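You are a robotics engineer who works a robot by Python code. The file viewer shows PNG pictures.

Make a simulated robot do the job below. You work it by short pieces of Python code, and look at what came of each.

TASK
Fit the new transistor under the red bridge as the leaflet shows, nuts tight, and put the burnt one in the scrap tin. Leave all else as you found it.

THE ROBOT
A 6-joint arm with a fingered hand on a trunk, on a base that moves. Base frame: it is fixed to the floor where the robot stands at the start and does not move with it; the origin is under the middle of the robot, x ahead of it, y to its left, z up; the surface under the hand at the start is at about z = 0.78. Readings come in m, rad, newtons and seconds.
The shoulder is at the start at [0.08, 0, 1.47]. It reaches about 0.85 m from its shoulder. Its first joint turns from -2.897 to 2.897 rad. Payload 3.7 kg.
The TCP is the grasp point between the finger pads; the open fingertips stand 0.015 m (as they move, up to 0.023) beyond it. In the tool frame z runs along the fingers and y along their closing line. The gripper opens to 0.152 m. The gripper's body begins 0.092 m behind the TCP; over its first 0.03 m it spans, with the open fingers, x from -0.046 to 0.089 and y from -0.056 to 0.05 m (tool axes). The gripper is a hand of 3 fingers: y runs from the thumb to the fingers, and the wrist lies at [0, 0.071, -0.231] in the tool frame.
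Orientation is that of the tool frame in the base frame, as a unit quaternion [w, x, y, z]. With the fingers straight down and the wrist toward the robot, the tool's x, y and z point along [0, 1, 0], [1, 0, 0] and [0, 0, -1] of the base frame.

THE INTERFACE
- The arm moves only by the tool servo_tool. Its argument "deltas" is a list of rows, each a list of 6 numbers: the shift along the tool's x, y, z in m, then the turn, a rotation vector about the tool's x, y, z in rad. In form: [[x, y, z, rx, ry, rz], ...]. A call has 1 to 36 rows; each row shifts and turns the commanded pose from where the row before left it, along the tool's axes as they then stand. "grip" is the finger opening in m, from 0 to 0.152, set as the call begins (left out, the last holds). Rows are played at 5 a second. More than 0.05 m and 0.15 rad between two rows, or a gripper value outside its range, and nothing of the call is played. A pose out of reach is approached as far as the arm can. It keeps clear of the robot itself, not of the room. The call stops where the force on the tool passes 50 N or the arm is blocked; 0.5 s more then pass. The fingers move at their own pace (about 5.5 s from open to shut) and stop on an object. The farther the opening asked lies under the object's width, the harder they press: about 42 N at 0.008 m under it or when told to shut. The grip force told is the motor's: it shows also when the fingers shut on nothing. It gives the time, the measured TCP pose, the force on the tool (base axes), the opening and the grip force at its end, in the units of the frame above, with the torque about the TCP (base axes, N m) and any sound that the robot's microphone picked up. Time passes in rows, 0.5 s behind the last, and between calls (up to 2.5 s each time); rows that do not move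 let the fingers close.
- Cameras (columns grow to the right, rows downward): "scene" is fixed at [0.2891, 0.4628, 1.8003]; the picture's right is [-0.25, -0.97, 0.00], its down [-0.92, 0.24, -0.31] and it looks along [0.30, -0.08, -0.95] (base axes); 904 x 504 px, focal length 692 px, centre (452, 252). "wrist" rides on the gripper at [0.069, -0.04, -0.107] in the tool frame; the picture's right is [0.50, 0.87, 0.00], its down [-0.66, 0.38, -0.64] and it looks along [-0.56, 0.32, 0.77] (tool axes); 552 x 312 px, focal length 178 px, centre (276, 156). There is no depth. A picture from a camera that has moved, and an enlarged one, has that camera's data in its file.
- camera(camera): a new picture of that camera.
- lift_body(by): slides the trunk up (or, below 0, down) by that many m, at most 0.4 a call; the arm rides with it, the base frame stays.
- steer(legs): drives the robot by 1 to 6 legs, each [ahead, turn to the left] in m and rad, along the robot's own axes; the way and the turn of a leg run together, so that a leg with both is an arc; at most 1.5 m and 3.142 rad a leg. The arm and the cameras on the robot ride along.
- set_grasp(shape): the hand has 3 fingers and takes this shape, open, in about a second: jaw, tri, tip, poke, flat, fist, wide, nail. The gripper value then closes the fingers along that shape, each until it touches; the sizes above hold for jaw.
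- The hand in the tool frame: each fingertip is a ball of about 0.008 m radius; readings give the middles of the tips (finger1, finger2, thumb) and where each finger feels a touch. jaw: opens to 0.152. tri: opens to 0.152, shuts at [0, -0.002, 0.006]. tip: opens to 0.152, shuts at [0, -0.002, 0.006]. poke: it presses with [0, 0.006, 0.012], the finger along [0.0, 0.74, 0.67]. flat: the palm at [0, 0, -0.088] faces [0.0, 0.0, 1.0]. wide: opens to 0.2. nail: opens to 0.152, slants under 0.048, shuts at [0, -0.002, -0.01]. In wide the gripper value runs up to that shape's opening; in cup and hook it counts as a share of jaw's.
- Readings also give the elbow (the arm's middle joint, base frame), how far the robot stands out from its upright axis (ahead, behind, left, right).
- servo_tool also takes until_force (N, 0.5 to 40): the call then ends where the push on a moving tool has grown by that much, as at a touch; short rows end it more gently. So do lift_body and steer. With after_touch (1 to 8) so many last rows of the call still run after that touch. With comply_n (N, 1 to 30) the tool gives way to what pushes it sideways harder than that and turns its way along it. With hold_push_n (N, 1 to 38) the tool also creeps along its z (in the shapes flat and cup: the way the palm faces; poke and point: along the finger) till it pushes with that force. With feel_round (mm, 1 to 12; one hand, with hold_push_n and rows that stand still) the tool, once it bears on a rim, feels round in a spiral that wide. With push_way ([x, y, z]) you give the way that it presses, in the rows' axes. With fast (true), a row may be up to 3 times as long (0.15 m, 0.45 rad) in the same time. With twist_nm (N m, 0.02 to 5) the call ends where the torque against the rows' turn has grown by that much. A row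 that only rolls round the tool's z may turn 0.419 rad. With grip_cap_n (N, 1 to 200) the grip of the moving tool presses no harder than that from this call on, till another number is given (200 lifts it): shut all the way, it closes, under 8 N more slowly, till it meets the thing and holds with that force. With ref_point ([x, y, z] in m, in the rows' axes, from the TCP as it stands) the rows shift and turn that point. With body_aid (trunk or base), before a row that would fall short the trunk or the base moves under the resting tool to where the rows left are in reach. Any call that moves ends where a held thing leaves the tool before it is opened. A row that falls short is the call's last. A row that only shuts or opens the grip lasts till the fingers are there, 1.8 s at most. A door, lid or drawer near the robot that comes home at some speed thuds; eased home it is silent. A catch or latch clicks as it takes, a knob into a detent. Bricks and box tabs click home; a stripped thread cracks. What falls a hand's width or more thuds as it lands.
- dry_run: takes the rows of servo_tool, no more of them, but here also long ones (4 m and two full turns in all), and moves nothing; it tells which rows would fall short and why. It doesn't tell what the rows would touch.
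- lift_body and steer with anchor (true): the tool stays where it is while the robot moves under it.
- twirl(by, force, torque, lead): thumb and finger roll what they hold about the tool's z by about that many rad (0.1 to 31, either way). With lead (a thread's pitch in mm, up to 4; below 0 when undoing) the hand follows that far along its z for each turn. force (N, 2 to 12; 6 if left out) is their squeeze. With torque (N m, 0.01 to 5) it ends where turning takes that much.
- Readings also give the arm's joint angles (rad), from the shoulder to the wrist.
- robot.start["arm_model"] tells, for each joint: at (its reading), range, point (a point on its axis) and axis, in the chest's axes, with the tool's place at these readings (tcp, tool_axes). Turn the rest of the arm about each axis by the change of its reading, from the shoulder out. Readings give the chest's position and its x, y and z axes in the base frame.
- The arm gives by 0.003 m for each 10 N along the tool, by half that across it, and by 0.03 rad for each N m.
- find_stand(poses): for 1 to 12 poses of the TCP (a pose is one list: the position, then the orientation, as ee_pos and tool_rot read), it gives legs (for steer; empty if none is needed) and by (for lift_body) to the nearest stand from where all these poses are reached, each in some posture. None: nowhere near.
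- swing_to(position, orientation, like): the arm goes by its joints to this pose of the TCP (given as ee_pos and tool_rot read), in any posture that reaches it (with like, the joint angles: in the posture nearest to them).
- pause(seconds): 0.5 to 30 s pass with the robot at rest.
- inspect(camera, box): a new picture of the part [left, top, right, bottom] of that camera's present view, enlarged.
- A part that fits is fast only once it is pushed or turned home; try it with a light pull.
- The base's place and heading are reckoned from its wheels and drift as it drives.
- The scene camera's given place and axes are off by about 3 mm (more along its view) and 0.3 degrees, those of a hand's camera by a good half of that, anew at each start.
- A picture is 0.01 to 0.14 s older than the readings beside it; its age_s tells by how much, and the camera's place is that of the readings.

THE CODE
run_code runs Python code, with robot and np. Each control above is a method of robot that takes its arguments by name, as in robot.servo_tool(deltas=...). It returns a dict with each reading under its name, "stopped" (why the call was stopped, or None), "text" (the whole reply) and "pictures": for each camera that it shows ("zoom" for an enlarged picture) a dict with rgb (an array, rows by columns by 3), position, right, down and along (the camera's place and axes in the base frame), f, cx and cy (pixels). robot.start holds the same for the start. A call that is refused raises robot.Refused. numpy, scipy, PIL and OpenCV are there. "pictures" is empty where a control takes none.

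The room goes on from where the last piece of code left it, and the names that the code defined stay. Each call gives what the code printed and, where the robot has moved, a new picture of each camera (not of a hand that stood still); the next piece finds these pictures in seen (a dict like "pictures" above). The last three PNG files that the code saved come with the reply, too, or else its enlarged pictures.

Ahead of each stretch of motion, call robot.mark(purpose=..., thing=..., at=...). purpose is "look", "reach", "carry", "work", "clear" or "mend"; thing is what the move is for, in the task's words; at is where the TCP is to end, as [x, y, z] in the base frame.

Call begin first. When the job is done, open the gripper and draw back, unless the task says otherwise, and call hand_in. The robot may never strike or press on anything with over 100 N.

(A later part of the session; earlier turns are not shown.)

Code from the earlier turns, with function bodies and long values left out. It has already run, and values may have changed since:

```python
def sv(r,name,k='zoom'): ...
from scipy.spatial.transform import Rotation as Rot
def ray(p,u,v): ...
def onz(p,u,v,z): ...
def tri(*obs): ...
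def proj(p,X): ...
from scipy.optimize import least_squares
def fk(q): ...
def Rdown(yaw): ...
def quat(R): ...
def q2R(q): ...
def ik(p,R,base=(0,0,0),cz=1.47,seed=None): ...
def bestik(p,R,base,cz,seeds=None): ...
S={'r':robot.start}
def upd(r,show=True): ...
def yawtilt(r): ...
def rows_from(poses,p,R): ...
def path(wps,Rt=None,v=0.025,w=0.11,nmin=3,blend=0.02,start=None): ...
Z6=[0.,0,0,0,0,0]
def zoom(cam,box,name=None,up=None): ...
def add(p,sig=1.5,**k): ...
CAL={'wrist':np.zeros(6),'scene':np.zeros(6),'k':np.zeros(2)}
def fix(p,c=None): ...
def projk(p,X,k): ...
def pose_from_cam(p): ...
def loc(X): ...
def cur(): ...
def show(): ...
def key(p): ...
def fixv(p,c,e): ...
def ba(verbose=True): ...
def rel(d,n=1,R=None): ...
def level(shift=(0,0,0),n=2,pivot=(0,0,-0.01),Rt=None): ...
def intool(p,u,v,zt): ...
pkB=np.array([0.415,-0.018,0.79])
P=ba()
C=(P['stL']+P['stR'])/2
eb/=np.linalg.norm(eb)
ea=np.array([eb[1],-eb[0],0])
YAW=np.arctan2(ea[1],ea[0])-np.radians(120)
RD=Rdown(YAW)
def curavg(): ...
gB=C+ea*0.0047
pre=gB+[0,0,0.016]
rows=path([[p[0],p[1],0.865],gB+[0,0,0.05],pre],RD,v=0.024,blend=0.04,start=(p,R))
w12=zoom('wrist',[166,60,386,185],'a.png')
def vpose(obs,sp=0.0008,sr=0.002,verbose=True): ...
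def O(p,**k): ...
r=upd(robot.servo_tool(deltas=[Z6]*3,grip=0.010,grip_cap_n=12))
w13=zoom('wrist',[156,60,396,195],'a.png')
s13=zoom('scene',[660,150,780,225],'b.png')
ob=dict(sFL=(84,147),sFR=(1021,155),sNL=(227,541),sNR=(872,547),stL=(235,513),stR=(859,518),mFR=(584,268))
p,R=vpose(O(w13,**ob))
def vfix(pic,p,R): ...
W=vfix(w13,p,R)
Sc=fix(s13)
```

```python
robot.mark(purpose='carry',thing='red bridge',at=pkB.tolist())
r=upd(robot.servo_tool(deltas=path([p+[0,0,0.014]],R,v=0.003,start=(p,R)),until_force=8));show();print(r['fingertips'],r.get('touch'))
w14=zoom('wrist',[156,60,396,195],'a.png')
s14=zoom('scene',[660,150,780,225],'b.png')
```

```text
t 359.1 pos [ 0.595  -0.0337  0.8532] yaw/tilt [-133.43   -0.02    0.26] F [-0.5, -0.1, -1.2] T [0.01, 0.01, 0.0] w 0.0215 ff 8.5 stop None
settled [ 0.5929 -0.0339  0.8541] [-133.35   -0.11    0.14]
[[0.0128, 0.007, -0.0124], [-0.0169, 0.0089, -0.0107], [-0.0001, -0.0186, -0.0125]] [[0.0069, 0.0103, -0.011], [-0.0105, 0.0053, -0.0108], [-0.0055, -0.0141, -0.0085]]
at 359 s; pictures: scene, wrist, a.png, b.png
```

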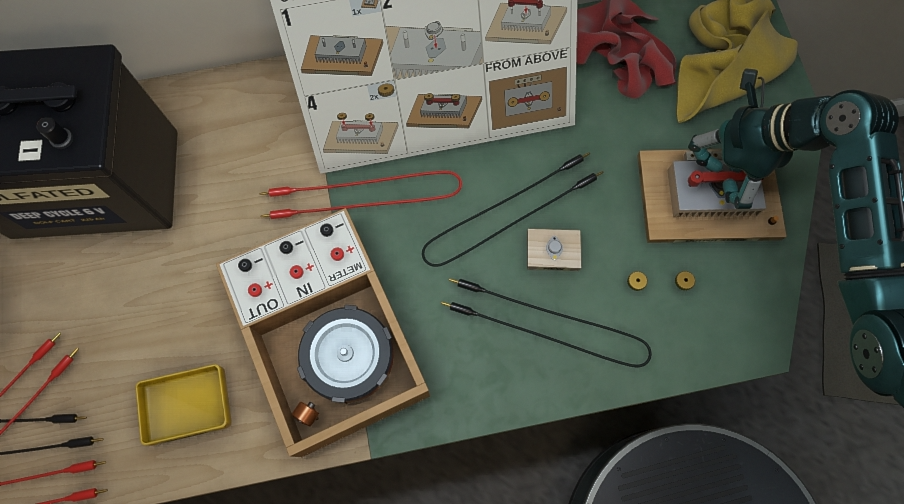

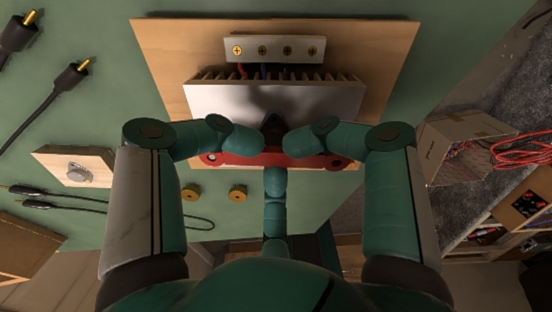

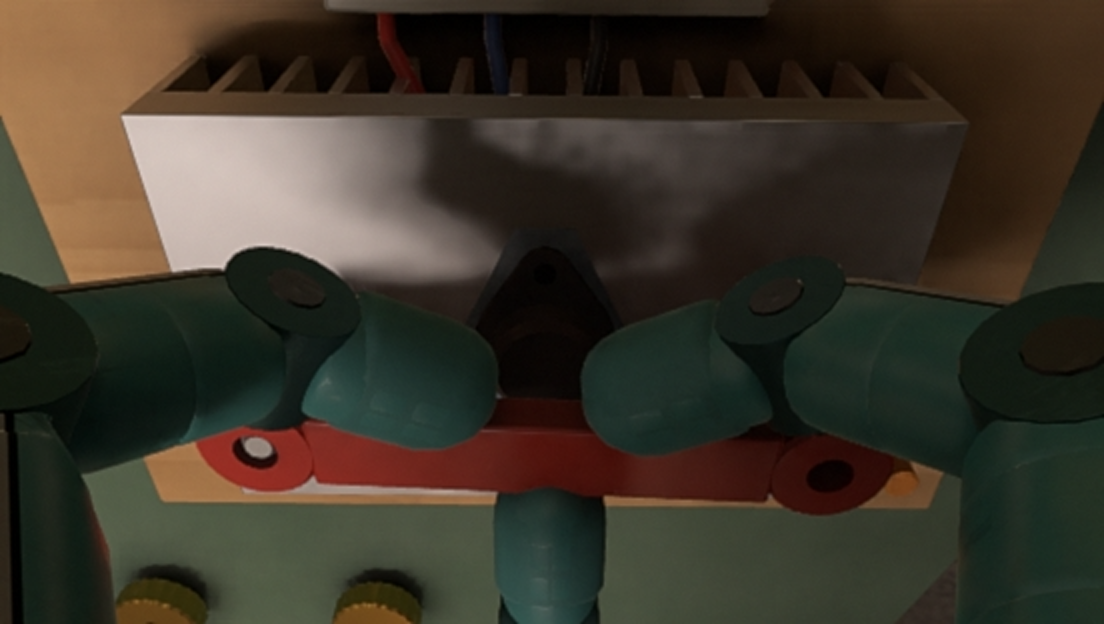

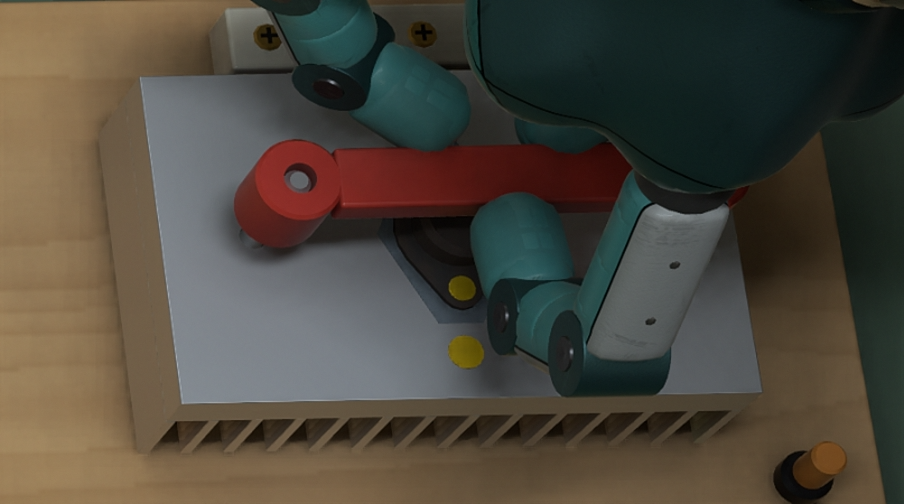

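```python
p,R=curavg()
r=upd(robot.servo_tool(deltas=path([p+[0,0.0005,0.028]],R,v=0.005,start=(p,R)),until_force=8));show();print(r['fingertips'],r.get('touch'))
w15=zoom('wrist',[156,60,396,195],'a.png')
s15=zoom('scene',[660,150,780,225],'b.png')
```

```text
t 361.1 pos [ 0.5929 -0.0324  0.8837] yaw/tilt [-133.54   -0.02    0.26] F [0.3, 0.6, -0.1] T [0.0, -0.03, -0.01] w 0.0215 ff 8.9 stop None
settled [ 0.5933 -0.0321  0.8843] [-133.37   -0.12    0.19]
[[0.0125, 0.0069, -0.0117], [-0.0169, 0.0089, -0.0107], [0.0001, -0.0188, -0.0129]] [[0.0065, 0.0101, -0.0117], [-0.0105, 0.0059, -0.0107], [-0.0062, -0.0139, -0.0082]]
at 361 s; pictures: scene, wrist, a.png, b.png
```

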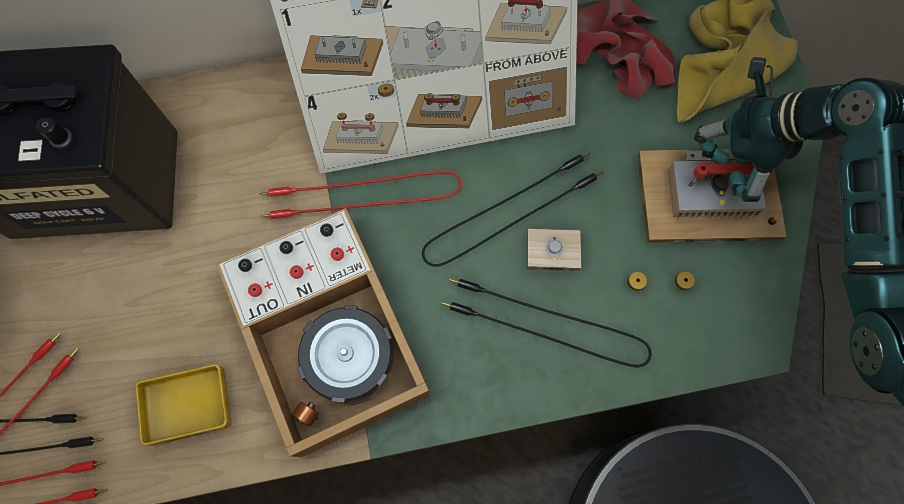

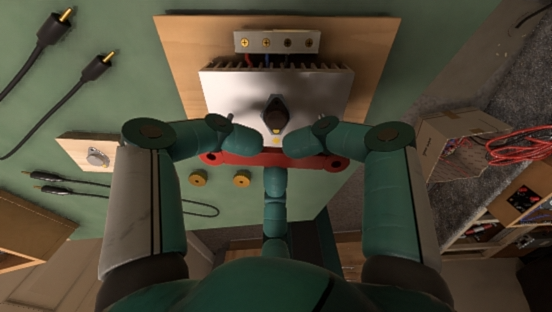

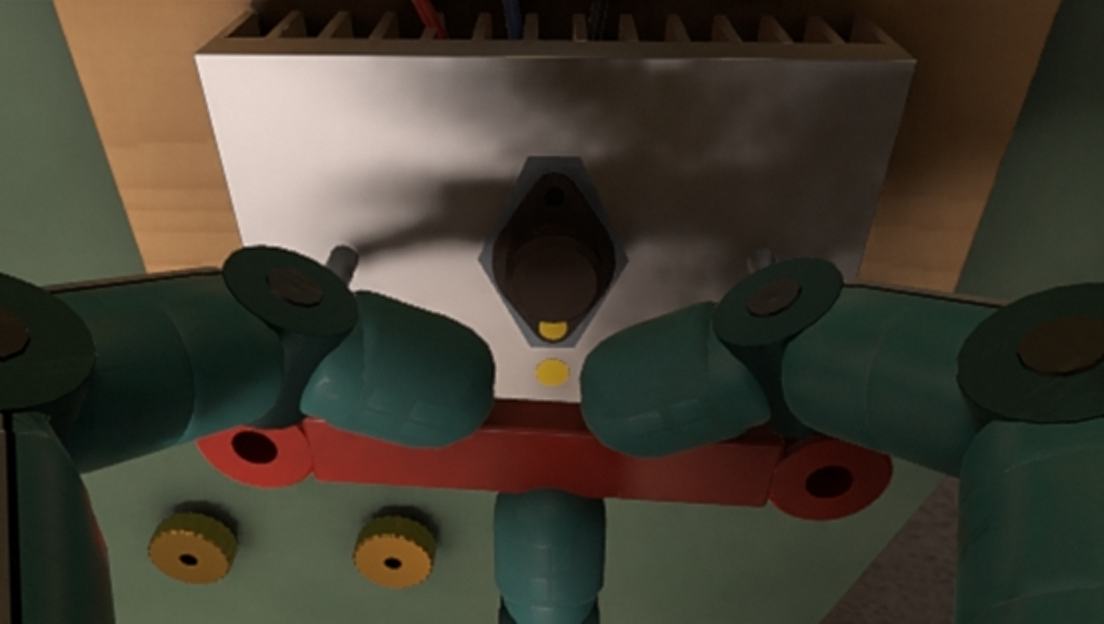

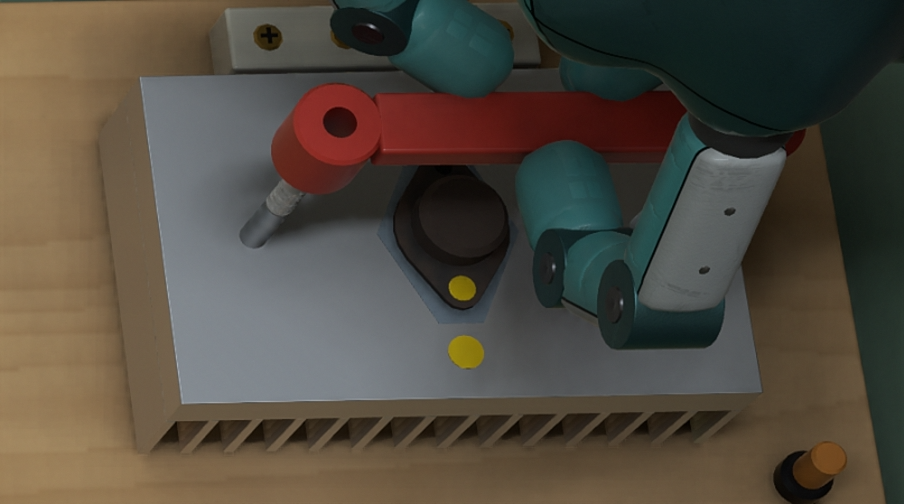

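```python
p,R=curavg()
r=upd(robot.servo_tool(deltas=path([[0.56,-0.028,0.889],[pkB[0],pkB[1],0.868],[pkB[0],pkB[1],0.797]],RD,v=0.018,blend=0.04,start=(p,R))));show()
r=upd(robot.servo_tool(deltas=[[0,0,0.002,0,0,0]]*8,until_force=3.5));show();print(r['fingertips'],r.get('touch'))
w16=zoom('wrist',[156,60,396,195],'a.png')
s16=zoom('scene',[660,150,780,225],'b.png')
s16b=zoom('scene',[690,168,750,204],'c.png')
```

```text
t 364.9 pos [ 0.417  -0.0179  0.7935] yaw/tilt [-133.54   -0.09    0.4 ] F [0.6, -1.0, -0.2] T [0.0, 0.0, 0.01] w 0.0218 ff 8.6 stop None
settled [ 0.4169 -0.0193  0.7958] [-133.42   -0.1     0.18]
t 366.8 pos [ 0.4182 -0.0189  0.7842] yaw/tilt [-133.54   -0.02    0.26] F [0.4, -0.6, 0.4] T [0.04, 0.01, 0.01] w 0.022 ff 11.0 stop stopped in row 7: the force on the tool changed by as much as was asked; the commanded pose now lies on the row's line, as far along as the tool got
settled [ 0.4174 -0.019   0.7851] [-133.48   -0.14    0.17]
[[0.0125, 0.0069, -0.0117], [-0.0158, 0.0103, -0.0115], [-0.0005, -0.0179, -0.0134]] [[0.0071, 0.0099, -0.0129], [-0.0118, 0.0065, -0.012], [-0.0056, -0.0145, -0.0116]]
at 367 s; pictures: scene, wrist, a.png, b.png, c.png
```

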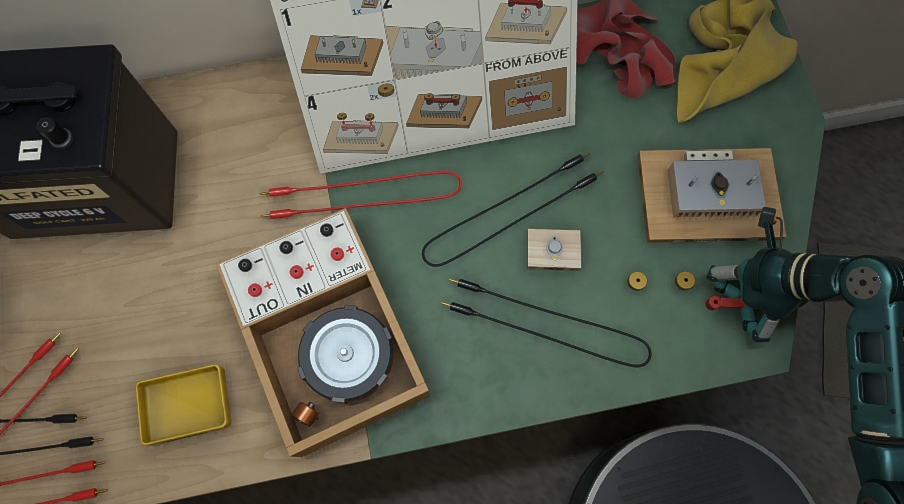

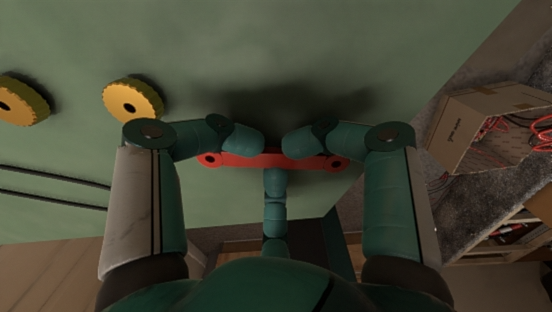

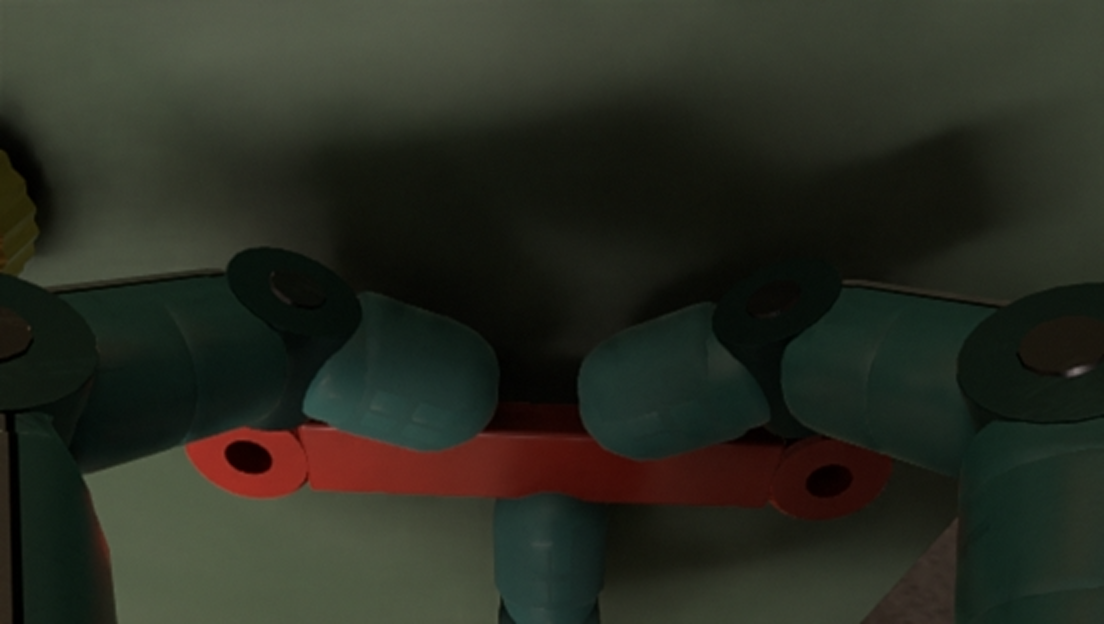

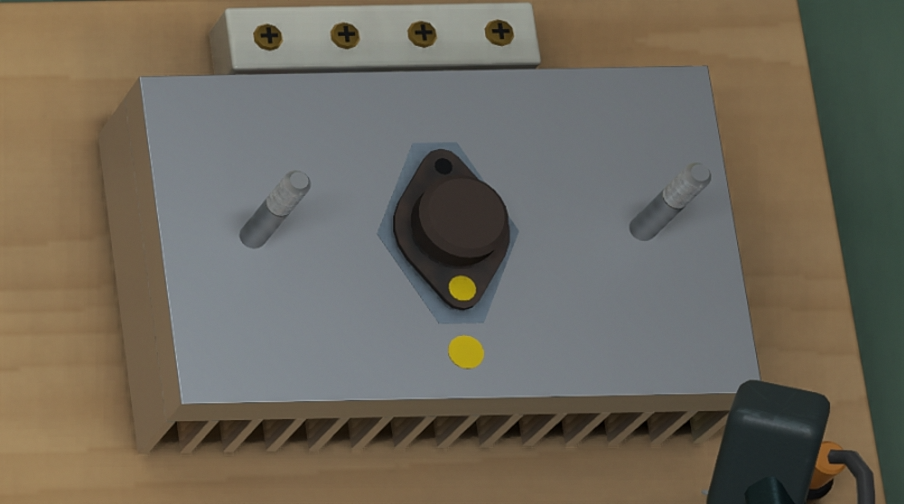

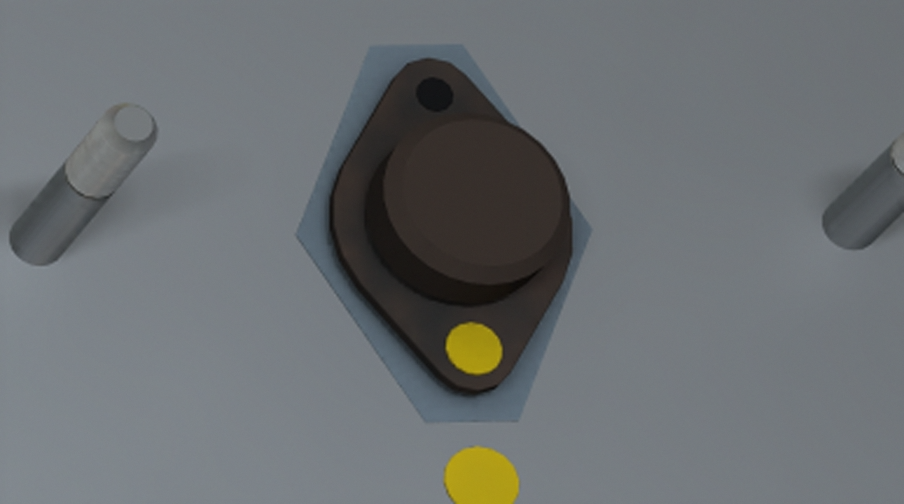

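```python
add(w15,sFL=(195,54),sFR=(916,60),dot=(552.5,372),mFL=(528,156),mFR=(580,157))
robot.mark(purpose='clear',thing='red bridge',at=[pkB[0],pkB[1],0.83])
r=upd(robot.servo_tool(deltas=[Z6],grip=0.040))
w17=zoom('wrist',[156,60,396,195],'b.png')
cT=onz(fix(s16b),454,221,0.8358);print(loc(cT))
gT=np.array([cT[0],cT[1],0.8345])
robot.mark(purpose='reach',thing='burnt transistor',at=gT.tolist())
p,R=curavg();pre=gT+[0,0,0.018]
r=upd(robot.servo_tool(deltas=path([[p[0],p[1],0.865],gT+[0,0,0.052],pre],RD,v=0.024,blend=0.04,start=(p,R))));print(pre);show()
w18=zoom('wrist',[156,60,396,195],'a.png')
```

```text
t 368.0 pos [ 0.417  -0.0184  0.7846] yaw/tilt [-133.54   -0.02    0.26] F [0.7, 0.7, 0.1] T [-0.01, 0.0, 0.0] w 0.0391 ff 0.0 stop None
[ 0.0004 -0.0007  0.8358]
t 371.4 pos [ 0.588  -0.0336  0.851 ] yaw/tilt [-133.79    0.28   -0.23] F [-0.5, -0.6, 0.1] T [0.03, 0.04, 0.01] w 0.0391 ff 0.1 stop None
[ 0.5896 -0.032   0.8525]
settled [ 0.5876 -0.0349  0.8518] [-133.73    0.24   -0.23]
at 371 s; pictures: scene, wrist, b.png, a.png
```

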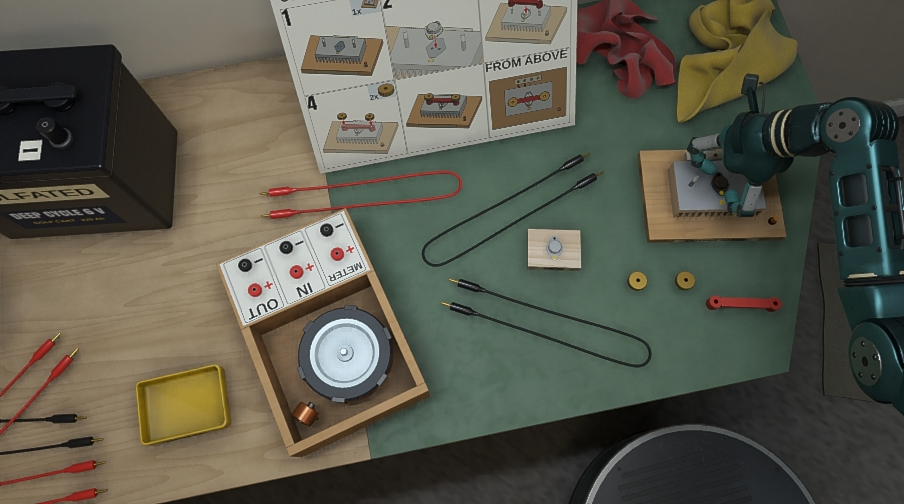

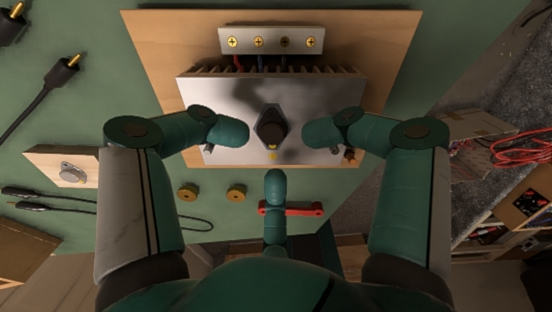

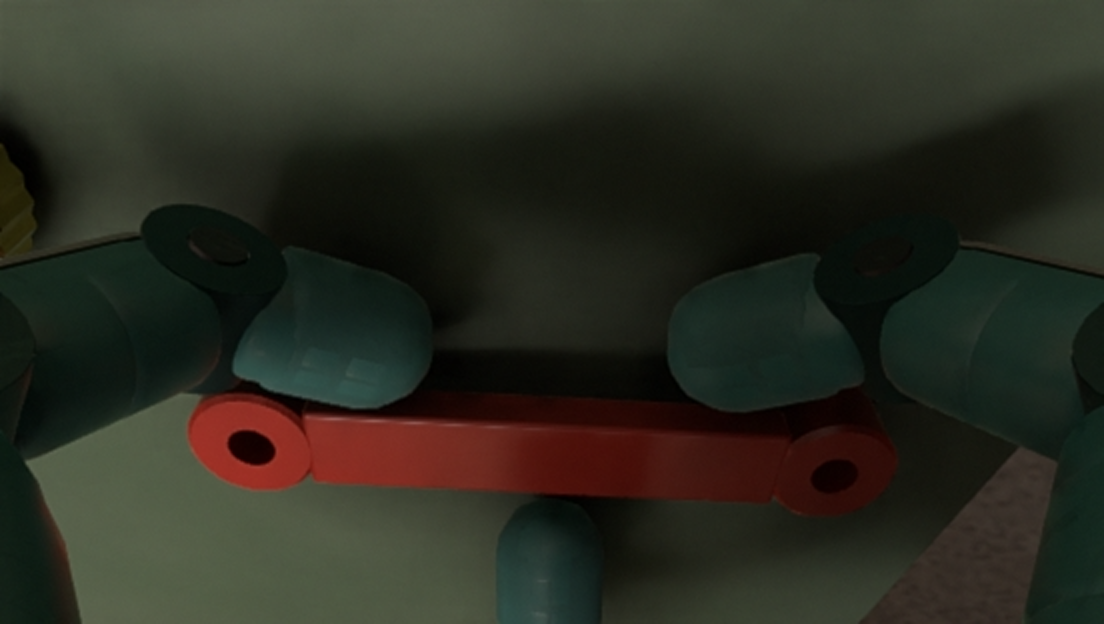

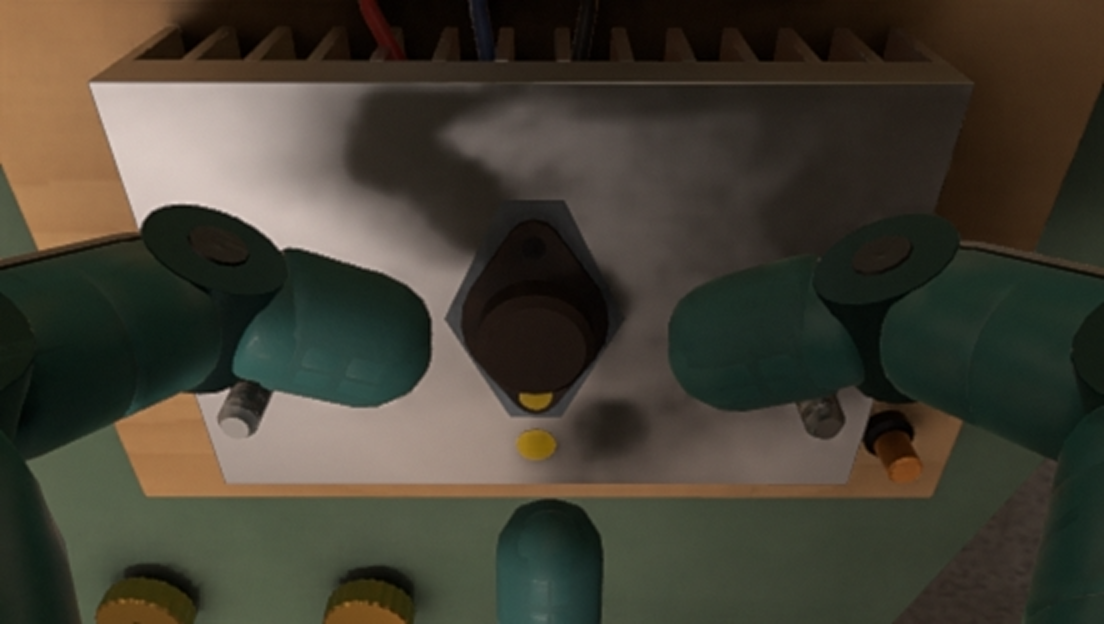

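```python
ob=dict(sFL=(90,82),sFR=(973,84),sNL=(225,483),sNR=(848,484),dot=(536.5,445),stL=(235,427),stR=(826,426),mFL=(502,200),mFR=(565,200),mNL=(510,416),mNR=(561,416))
add(w18,**ob)
p,R=vpose(O(w18,**ob))
r=upd(robot.servo_tool(deltas=path([gT+[0,0,0.008],gT],RD,v=0.006,start=(p,R)),grip=0.031,until_force=3));print(gT);show();print(r['fingertips'],r.get('touch'))
w19=zoom('wrist',[156,60,396,195],'a.png')
```

```text
vpose [ 0.5878 -0.034   0.8517] [-133.69    0.29   -0.25] corr [ 0.0002  0.0009 -0.0001 -0.0004 -0.0009  0.0008] res [ 0.7 -0.  -0.1  0.1  0.6  0.1 -0.1 -1.5  0.1 -2.  -1.2  0.4  0.3  1.2
 -0.4 -0.2 -0.3 -0.5 -0.1  0.8  0.5  1.1]
t 372.6 pos [ 0.5902 -0.0318  0.8352] yaw/tilt [-133.69   -0.34   -0.23] F [0.5, -0.1, 0.1] T [0.03, -0.03, -0.03] w 0.0317 ff 0.0 stop None
[ 0.5896 -0.032   0.8345]
settled [ 0.5908 -0.0326  0.8349] [-133.62   -0.44   -0.13]
[[0.0208, 0.0117, -0.0098], [-0.0212, 0.0124, -0.0101], [0.0006, -0.0246, -0.0106]] None
at 373 s; pictures: scene, wrist, a.png
```

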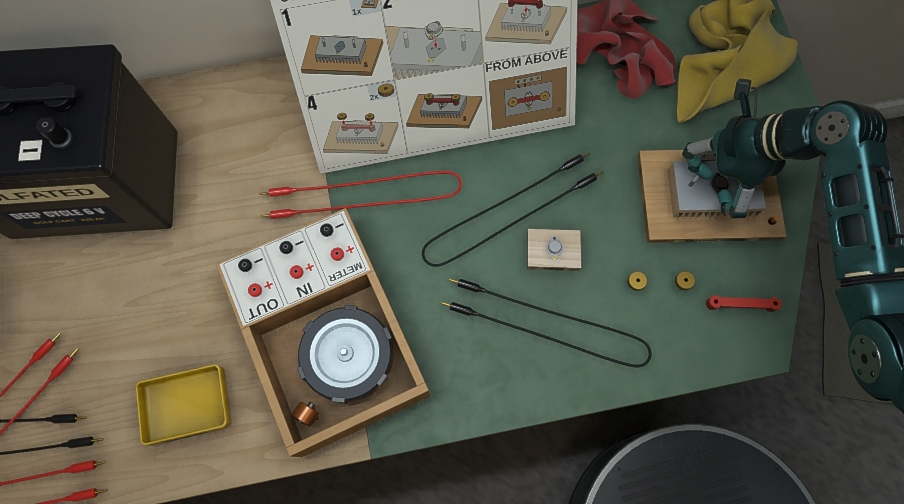

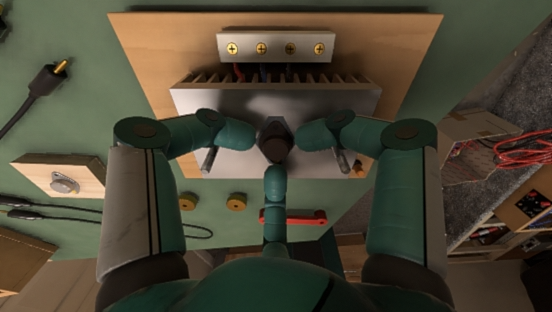

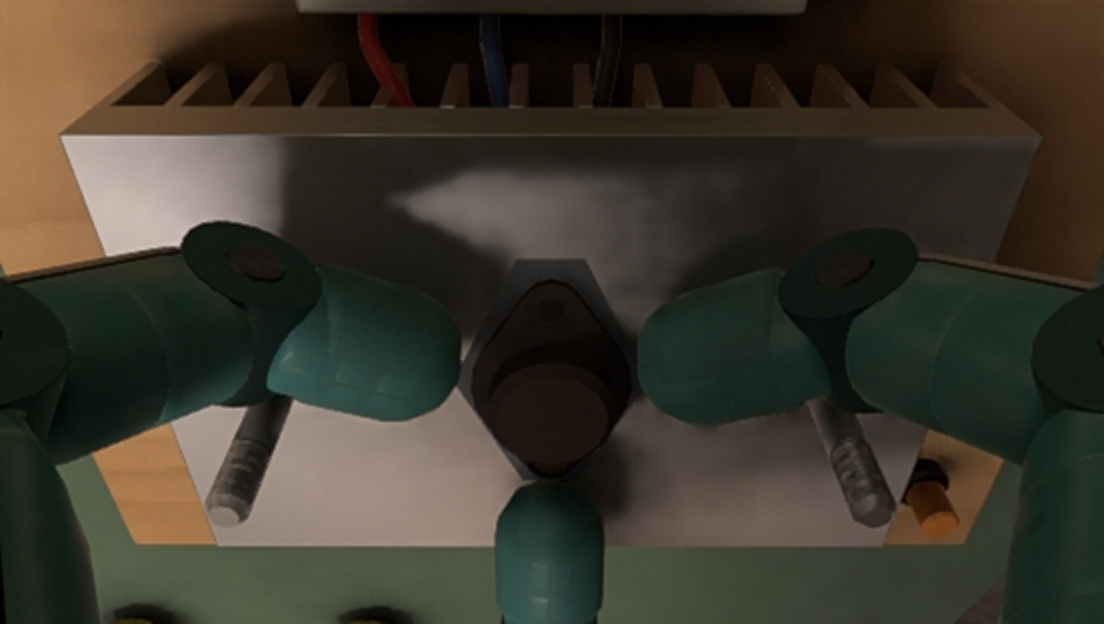

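```python
ob=dict(sFL=(60,135),sFR=(1042,138),sNL=(219,546),sNR=(883,546),stL=(225,516),stR=(875,516),mFL=(515,259),mFR=(585,259))
add(w19,**ob)
p,R=vpose(O(w19,**ob))
r=upd(robot.servo_tool(deltas=rel(gT-[0,0,0.0003]-p)+[Z6]*4,grip=0.006,grip_cap_n=11));show();print(r['fingertips'],r.get('touch'))
w20=zoom('wrist',[156,60,396,195],'a.png')
w20z=zoom('wrist',[226,110,326,170])
if r['width']>0.013 and r['finger_force']>4:
    robot.mark(purpose='carry',thing='burnt transistor',at=[0.475,0.805,0.795])
    p,R=curavg()
    r=upd(robot.servo_tool(deltas=path([p+[0,0,0.022]],R,v=0.004,start=(p,R)),until_force=12));show();print(r['fingertips'],r.get('touch'))
    w21=zoom('wrist',[156,60,396,195],'b.png')
    s21=zoom('scene',[680,150,770,210],'c.png')
```

```text
vpose [ 0.5902 -0.0317  0.8352] [-133.68   -0.45   -0.09] corr [-0.0005  0.0009  0.0003  0.0006  0.0001 -0.0011] res [ 1.6  0.2 -1.1 -0.4 -1.4 -0.6  0.  -1.3 -2.3  1.   0.6  0.7  1.4  0.2
  0.7 -0.1]
t 374.0 pos [ 0.5889 -0.0309  0.8341] yaw/tilt [-133.69   -0.34   -0.23] F [0.2, 0.1, 0.0] T [-0.02, -0.02, -0.01] w 0.0161 ff 11.0 stop None
settled [ 0.5877 -0.0329  0.8353] [-133.69   -0.4    -0.15]
[[0.0136, 0.008, -0.0111], [-0.014, 0.0087, -0.0091], [-0.0004, -0.015, -0.0098]] [[0.0089, 0.0042, -0.0065], [-0.0094, 0.0046, -0.0068], [0.0001, -0.0107, -0.0068]]
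t 376.1 pos [ 0.5892 -0.03    0.856 ] yaw/tilt [-133.69   -0.34   -0.23] F [-0.1, -0.8, -0.3] T [-0.03, -0.02, 0.03] w 0.016 ff 11.0 stop None
settled [ 0.5893 -0.032   0.8566] [-133.65   -0.39   -0.15]
[[0.0135, 0.0084, -0.0106], [-0.0128, 0.0084, -0.0112], [0.0002, -0.0163, -0.0108]] [[0.0088, 0.0047, -0.0029], [-0.0078, 0.0056, -0.0028], [-0.0008, -0.0096, -0.0028]]
at 376 s; pictures: scene, wrist, a.png, b.png, c.png
```

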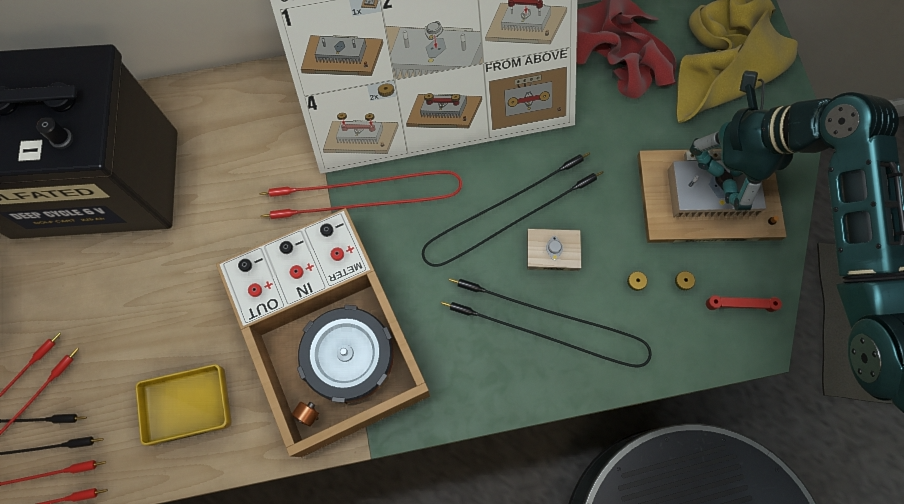

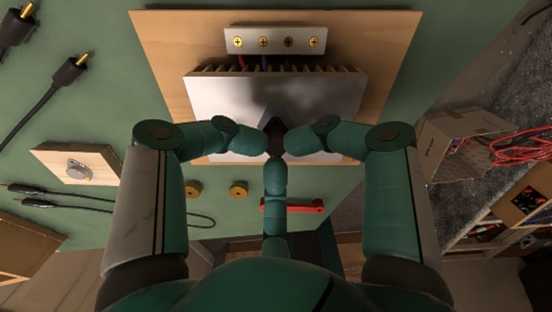

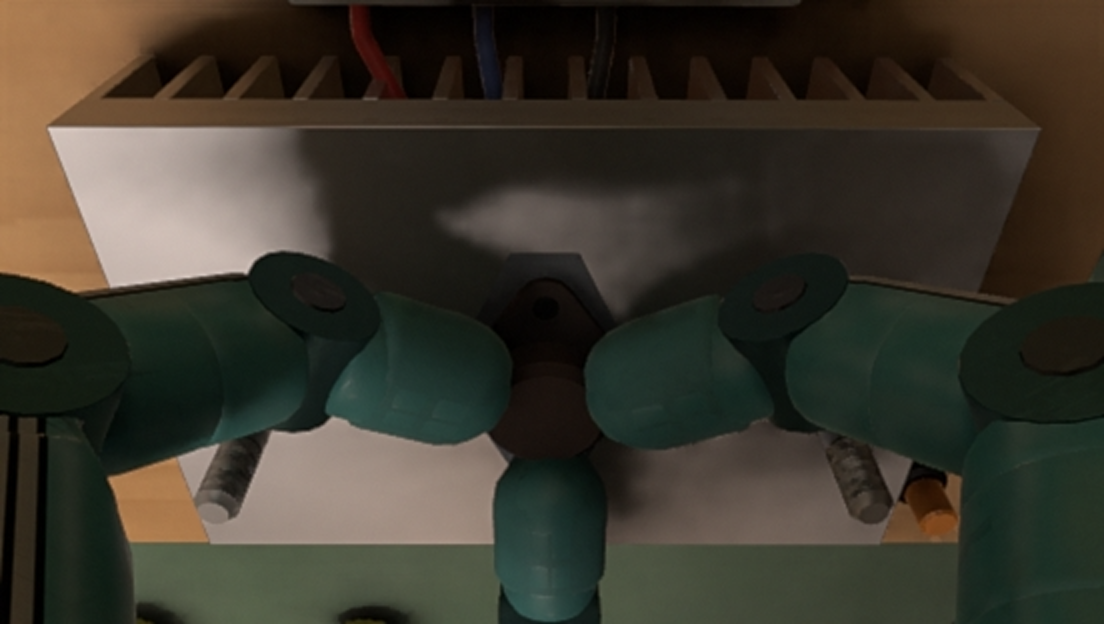

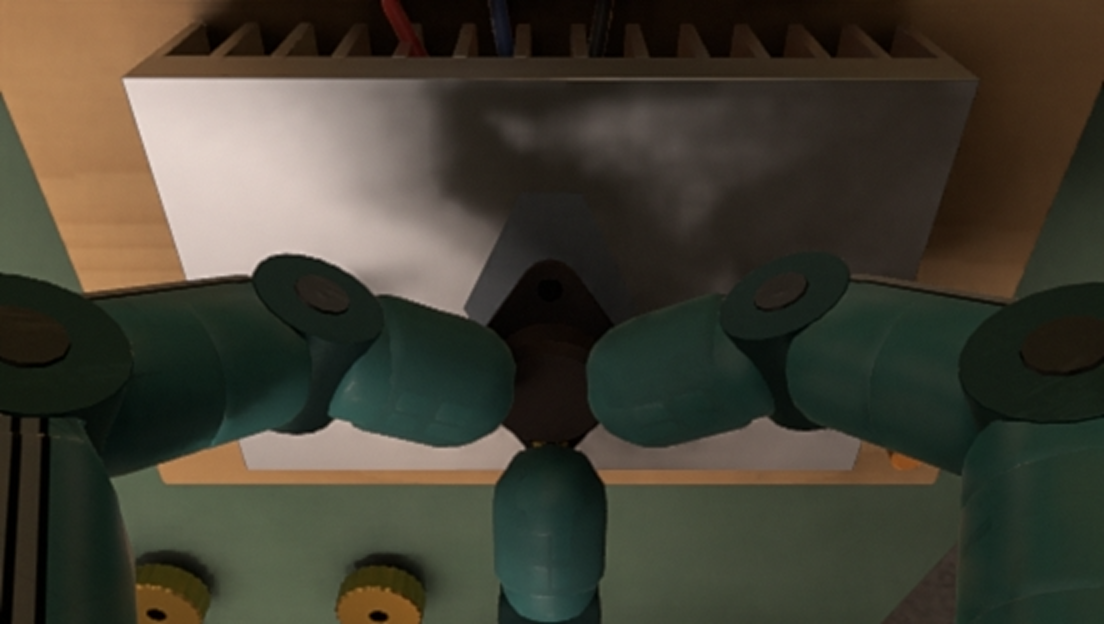

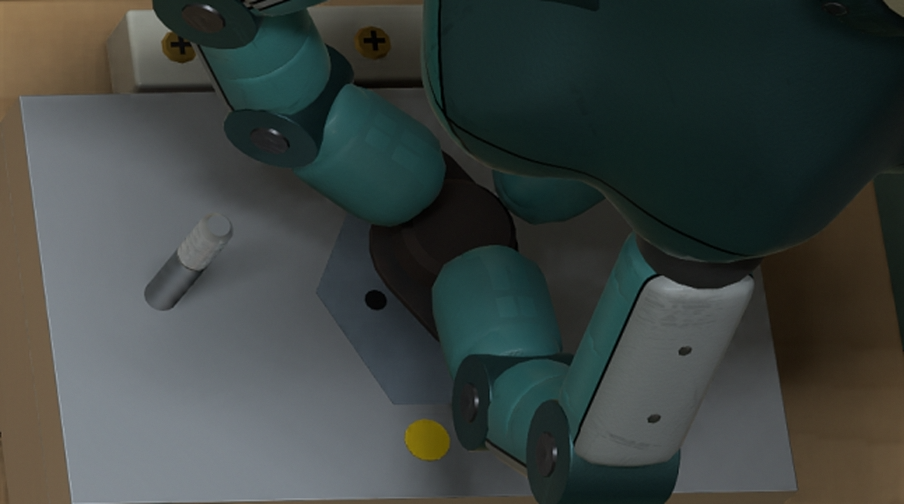

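```python
sb=zoom('scene',[210,200,450,470],'a.png')
wb=zoom('wrist',[0,190,130,312],'b.png')
stin=zoom('scene',[120,350,250,460])
Sc=fix(stin)
for z in (0.805,0.81,0.815): print([onz(Sc,*uv,z) for uv in [(228,150),(608,63),(645,352),(250,440)]])
print(onz(Sc,668,352,0.78))
th=np.radians(84);d=0.34;B1=(d*np.cos(th),d*np.sin(th),th)
qs=S['r']['joint angles']
for nm,pp,yw,b in [('mid',[0.50,0.30,0.94],-115,(0,0,0)),('mid',[0.50,0.30,0.94],-115,(0,0,th)),('mid',[0.50,0.30,0.94],-115,B1),('over',[0.475,0.80,0.94],-100,B1),('tin',[0.475,0.80,0.795],-100,B1),
   ('hover',[0.55,0.25,0.90],-128,B1),('hover',[0.55,0.25,0.90],-128,(0,0,th)),('hover',[0.55,0.25,0.90],-128,(0,0,0)),('new',[0.566,0.232,0.80],-136.7,(0,0,0)),('new up',[0.566,0.232,0.88],-136.7,(0,0,0)),('new up',[0.566,0.232,0.88],-136.7,(0,0.03,0))]:
    print(nm,b,ik(pp,Rdown(np.radians(yw)),b,1.331,qs))
```

```text
[array([0.5239, 0.8693, 0.805 ]), array([0.5206, 0.7508, 0.805 ]), array([0.4303, 0.7536, 0.805 ]), array([0.4351, 0.8733, 0.805 ])]
[array([0.5227, 0.8673, 0.81  ]), array([0.5194, 0.7494, 0.81  ]), array([0.4296, 0.7522, 0.81  ]), array([0.4344, 0.8713, 0.81  ])]
[array([0.5216, 0.8652, 0.815 ]), array([0.5183, 0.7479, 0.815 ]), array([0.4289, 0.7507, 0.815 ]), array([0.4337, 0.8692, 0.815 ])]
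[0.432  0.7539 0.78  ]
mid (0, 0, 0) (array([-0.5438,  0.5735,  0.    ,  1.5482,  0.3665, -1.5169,  2.6463]), np.float64(8.497072575415702e-13))
mid (0, 0, np.float64(1.4660765716752369)) (array([ 1.1393,  0.6645,  0.    ,  1.3733,  0.4837, -1.5189,  2.4389]), np.float64(1.60358607435689e-08))
mid (np.float64(0.03553967751100218), np.float64(0.33813744442521293), np.float64(1.4660765716752369)) (array([ 1.8689,  0.5939,  0.    ,  1.5095,  0.7637, -1.9503,  1.9553]), np.float64(3.2728860777088224e-09))
over (np.float64(0.03553967751100218), np.float64(0.33813744442521293), np.float64(1.4660765716752369)) (array([ 0.8246,  0.7801,  0.    ,  1.143 ,  0.4636, -1.3948,  2.4298]), np.float64(2.2500313489402582e-11))
tin (np.float64(0.03553967751100218), np.float64(0.33813744442521293), np.float64(1.4660765716752369)) (array([ 0.8246,  0.8736,  0.    ,  0.3869,  0.644 , -0.8233,  2.0452]), np.float64(1.3586042504462575e-09))
hover (np.float64(0.03553967751100218), np.float64(0.33813744442521293), np.float64(1.4660765716752369)) (array([ 1.9158,  0.7209,  0.    ,  1.1073,  0.6808, -1.634 ,  1.8977]), np.float64(2.410433403533235e-10))
hover (0, 0, np.float64(1.4660765716752369)) (array([ 1.2395,  0.7116,  0.    ,  1.1254,  0.435 , -1.2866,  2.4565]), np.float64(2.8119724221755093e-14))
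hover (0, 0, 0) (array([-0.4274,  0.5695,  0.    ,  1.3948,  0.3101, -1.3359,  2.6875]), np.float64(3.8871347552972437e-13))
new (0, 0, 0) (array([-0.3995,  0.5537,  0.    ,  1.0415,  0.2795, -0.9476,  2.6979]), np.float64(1.3053804913898555e-10))
new up (0, 0, 0) (array([-0.3995,  0.5649,  0.    ,  1.3256,  0.2397, -1.2333,  2.7831]), np.float64(2.902199466548503e-13))
new up (0, 0.03, 0) (array([-0.3395,  0.5305,  0.    ,  1.3876,  0.275 , -1.2744,  2.7328]), np.float64(1.376771652586487e-08))
at 376 s; pictures: a.png, b.png
```

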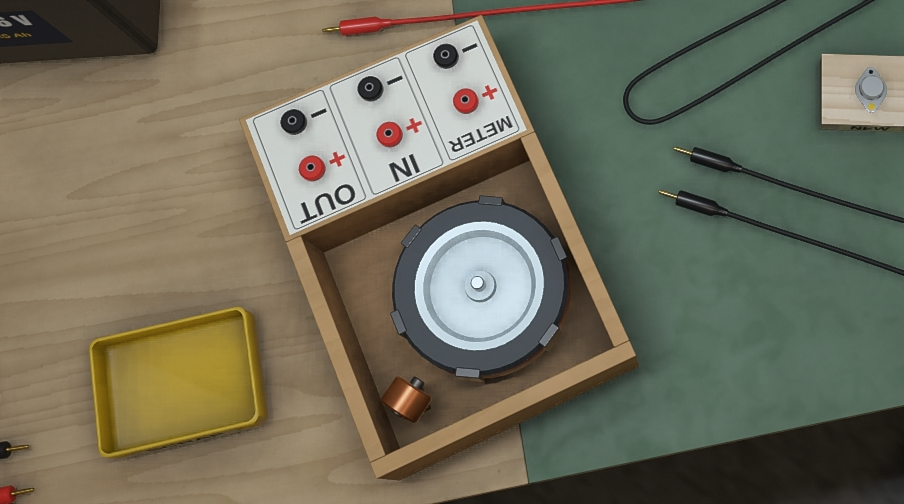

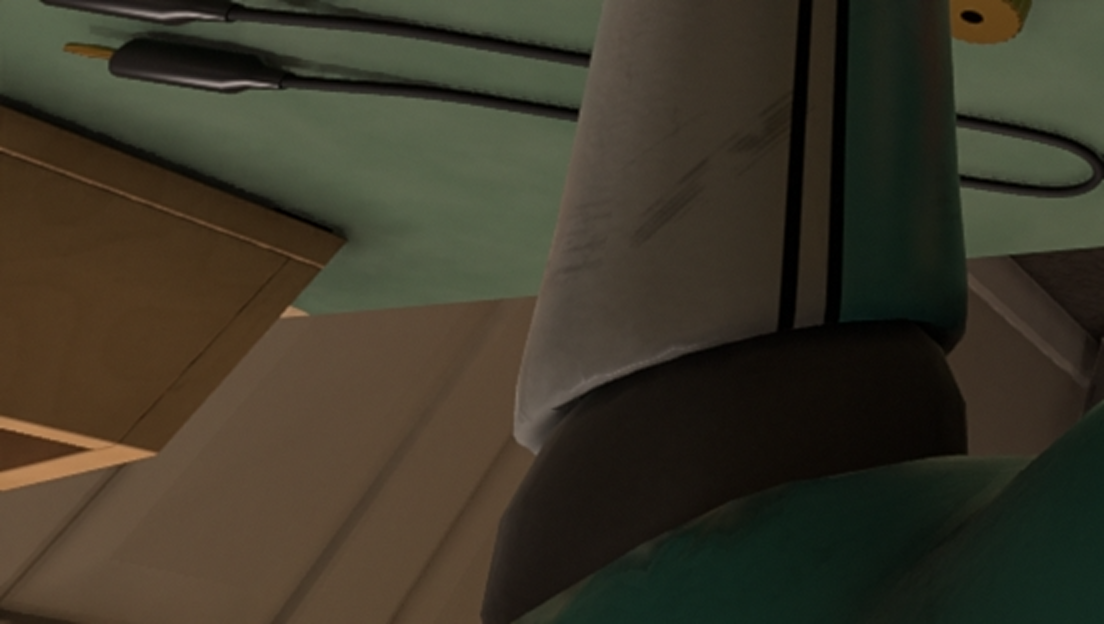

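```python
print(tri((fix(wb),160,454),(fix(sb),635,355)),tri((fix(wb),347,238),(fix(sb),638,368)))
p,R=curavg();mid=np.array([0.51,0.30,0.945])
rows=path([p+[0,0,0.06],mid],Rdown(np.radians(-120)),v=0.024,blend=0.04,start=(p,R))
print(len(rows),robot.dry_run(deltas=rows)['text'])
r=upd(robot.servo_tool(deltas=rows));show();print(r['fingertips'],r.get('touch'))
w22=zoom('wrist',[156,60,396,195],'a.png')
s22=zoom('scene',[690,168,750,204],'b.png')
```

```text
(array([0.4005, 0.4692, 0.8615]), [0.0005, 0.0005]) (array([0.4003, 0.4703, 0.7845]), [0.0005, 0.0005])
22 every row is in reach
fingertips at the last pose, as now bent (base frame): [[0.518, 0.286, 0.956], [0.495, 0.299, 0.957], [0.518, 0.314, 0.957]]
t 381.0 pos [0.5105 0.2987 0.9457] yaw/tilt [-120.27    0.2     0.3 ] F [-0.2, 0.4, 0.1] T [-0.04, 0.0, 0.02] w 0.0159 ff 10.9 stop None
settled [0.5115 0.2979 0.9453] [-120.17    0.05    0.14]
[[0.0135, 0.0084, -0.0106], [-0.0128, 0.0084, -0.0112], [0.0002, -0.0163, -0.0108]] [[0.0094, 0.0053, -0.0034], [-0.009, 0.0043, -0.0036], [0.0, -0.0103, -0.0038]]
at 381 s; pictures: scene, wrist, a.png, b.png
```

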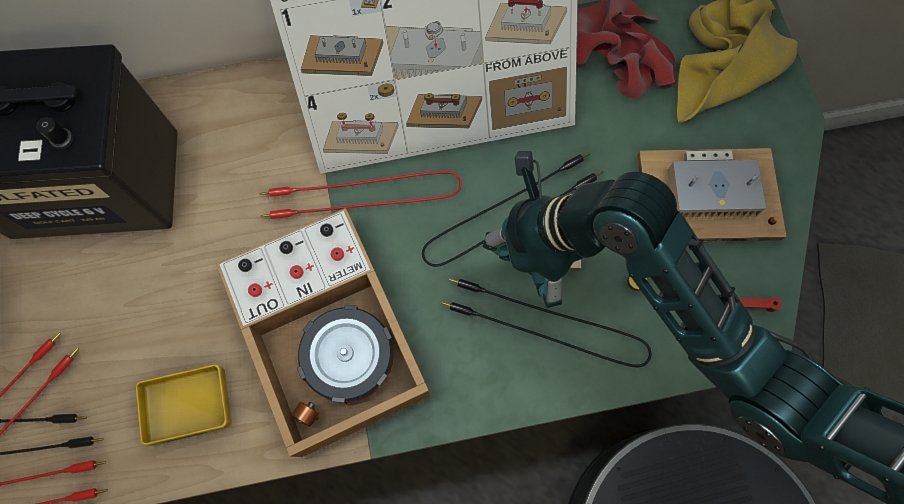

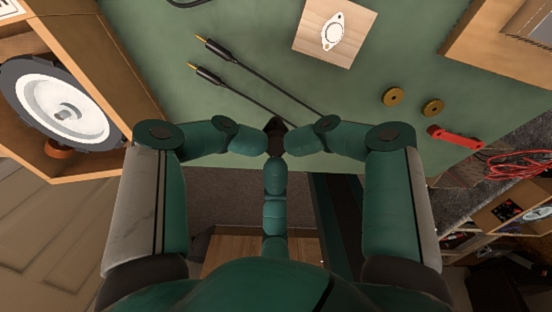

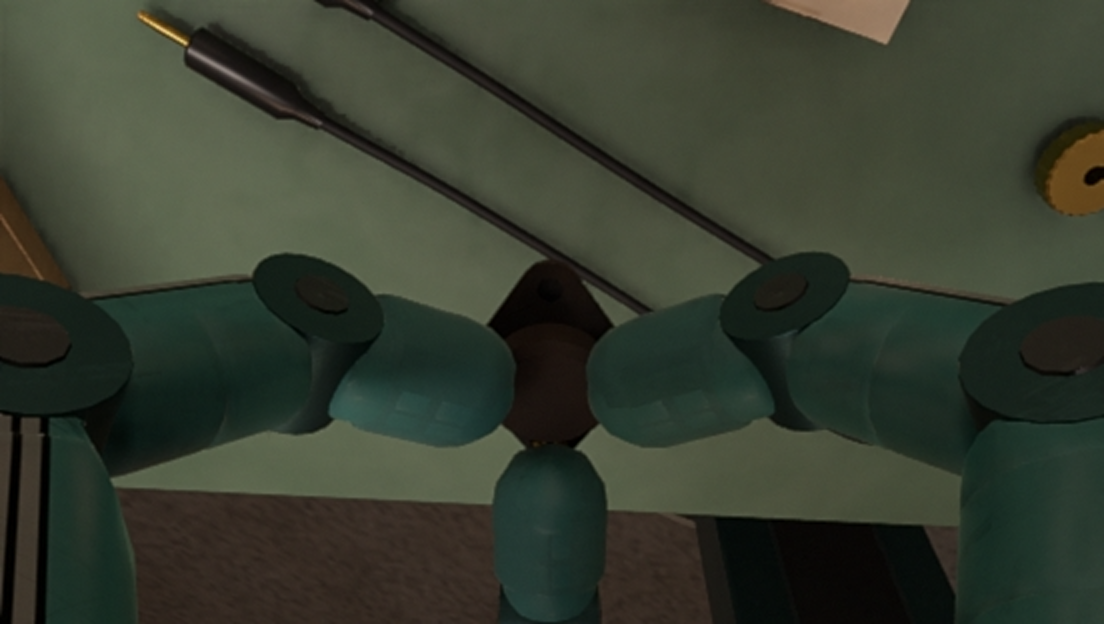

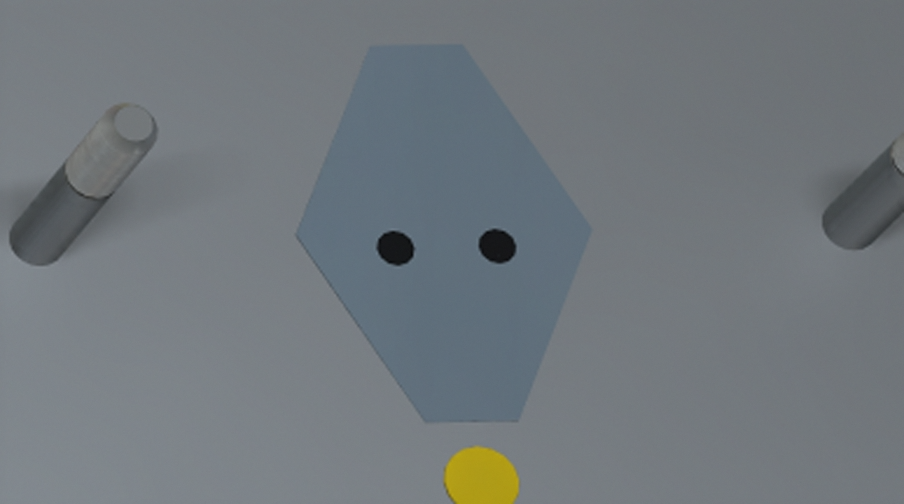

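```python
wN3=zoom('wrist',[275,0,405,75],'b.png')
r=upd(robot.steer(legs=[[0.0,float(th)],[0.35,0.0]],anchor=True));show();print(r['text'])
w23=zoom('wrist',[156,60,396,195],'a.png')
wN4=zoom('wrist',[275,0,405,75],'c.png')
```

```text
t 400.7 pos [0.5074 0.2891 0.9442] yaw/tilt [-119.55    0.06    0.22] F [0.4, -0.1, -0.5] T [-0.01, 0.01, 0.03] w 0.016 ff 11.0 stop None
settled [0.5049 0.2904 0.9468] [-119.56   -0.06    0.06]
t: 400.7
ee_pos: [0.5074, 0.2891, 0.9442]
tool_rot: [-0.002, 0.967, -0.255, 0.0]
wrist_force: [0.4, -0.1, -0.5]
ft_torque: [-0.01, 0.01, 0.03]
width: 0.016
finger_force: 11.0
shape: nail
fingertips: [[0.0145, 0.008, -0.0105], [-0.0141, 0.0083, -0.011], [-0.0008, -0.015, -0.0112]]
touch: [[0.0082, 0.0049, -0.0031], [-0.0091, 0.0051, -0.0034], [0.0001, -0.0104, -0.0032]]
joint angles: [1.871, 0.599, 0.0, 1.518, 0.752, -1.92, 2.012]
elbow: [0.2511, 0.3247, 1.0725]
trunk travel left (down, up): [-0.692, 0.148]
robot x, y, heading: [0.0343, 0.336, 1.456]
stands out: [0.268, 0.268, 0.304, 0.579]
chest position: [0.038, 0.3362, 1.3323]
chest axes: [[0.1157, 0.9933, 0.0], [-0.9933, 0.1157, 0.0002], [0.0002, 0.0, 1.0]]
at 401 s; pictures: scene, wrist, b.png, a.png, c.png
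```

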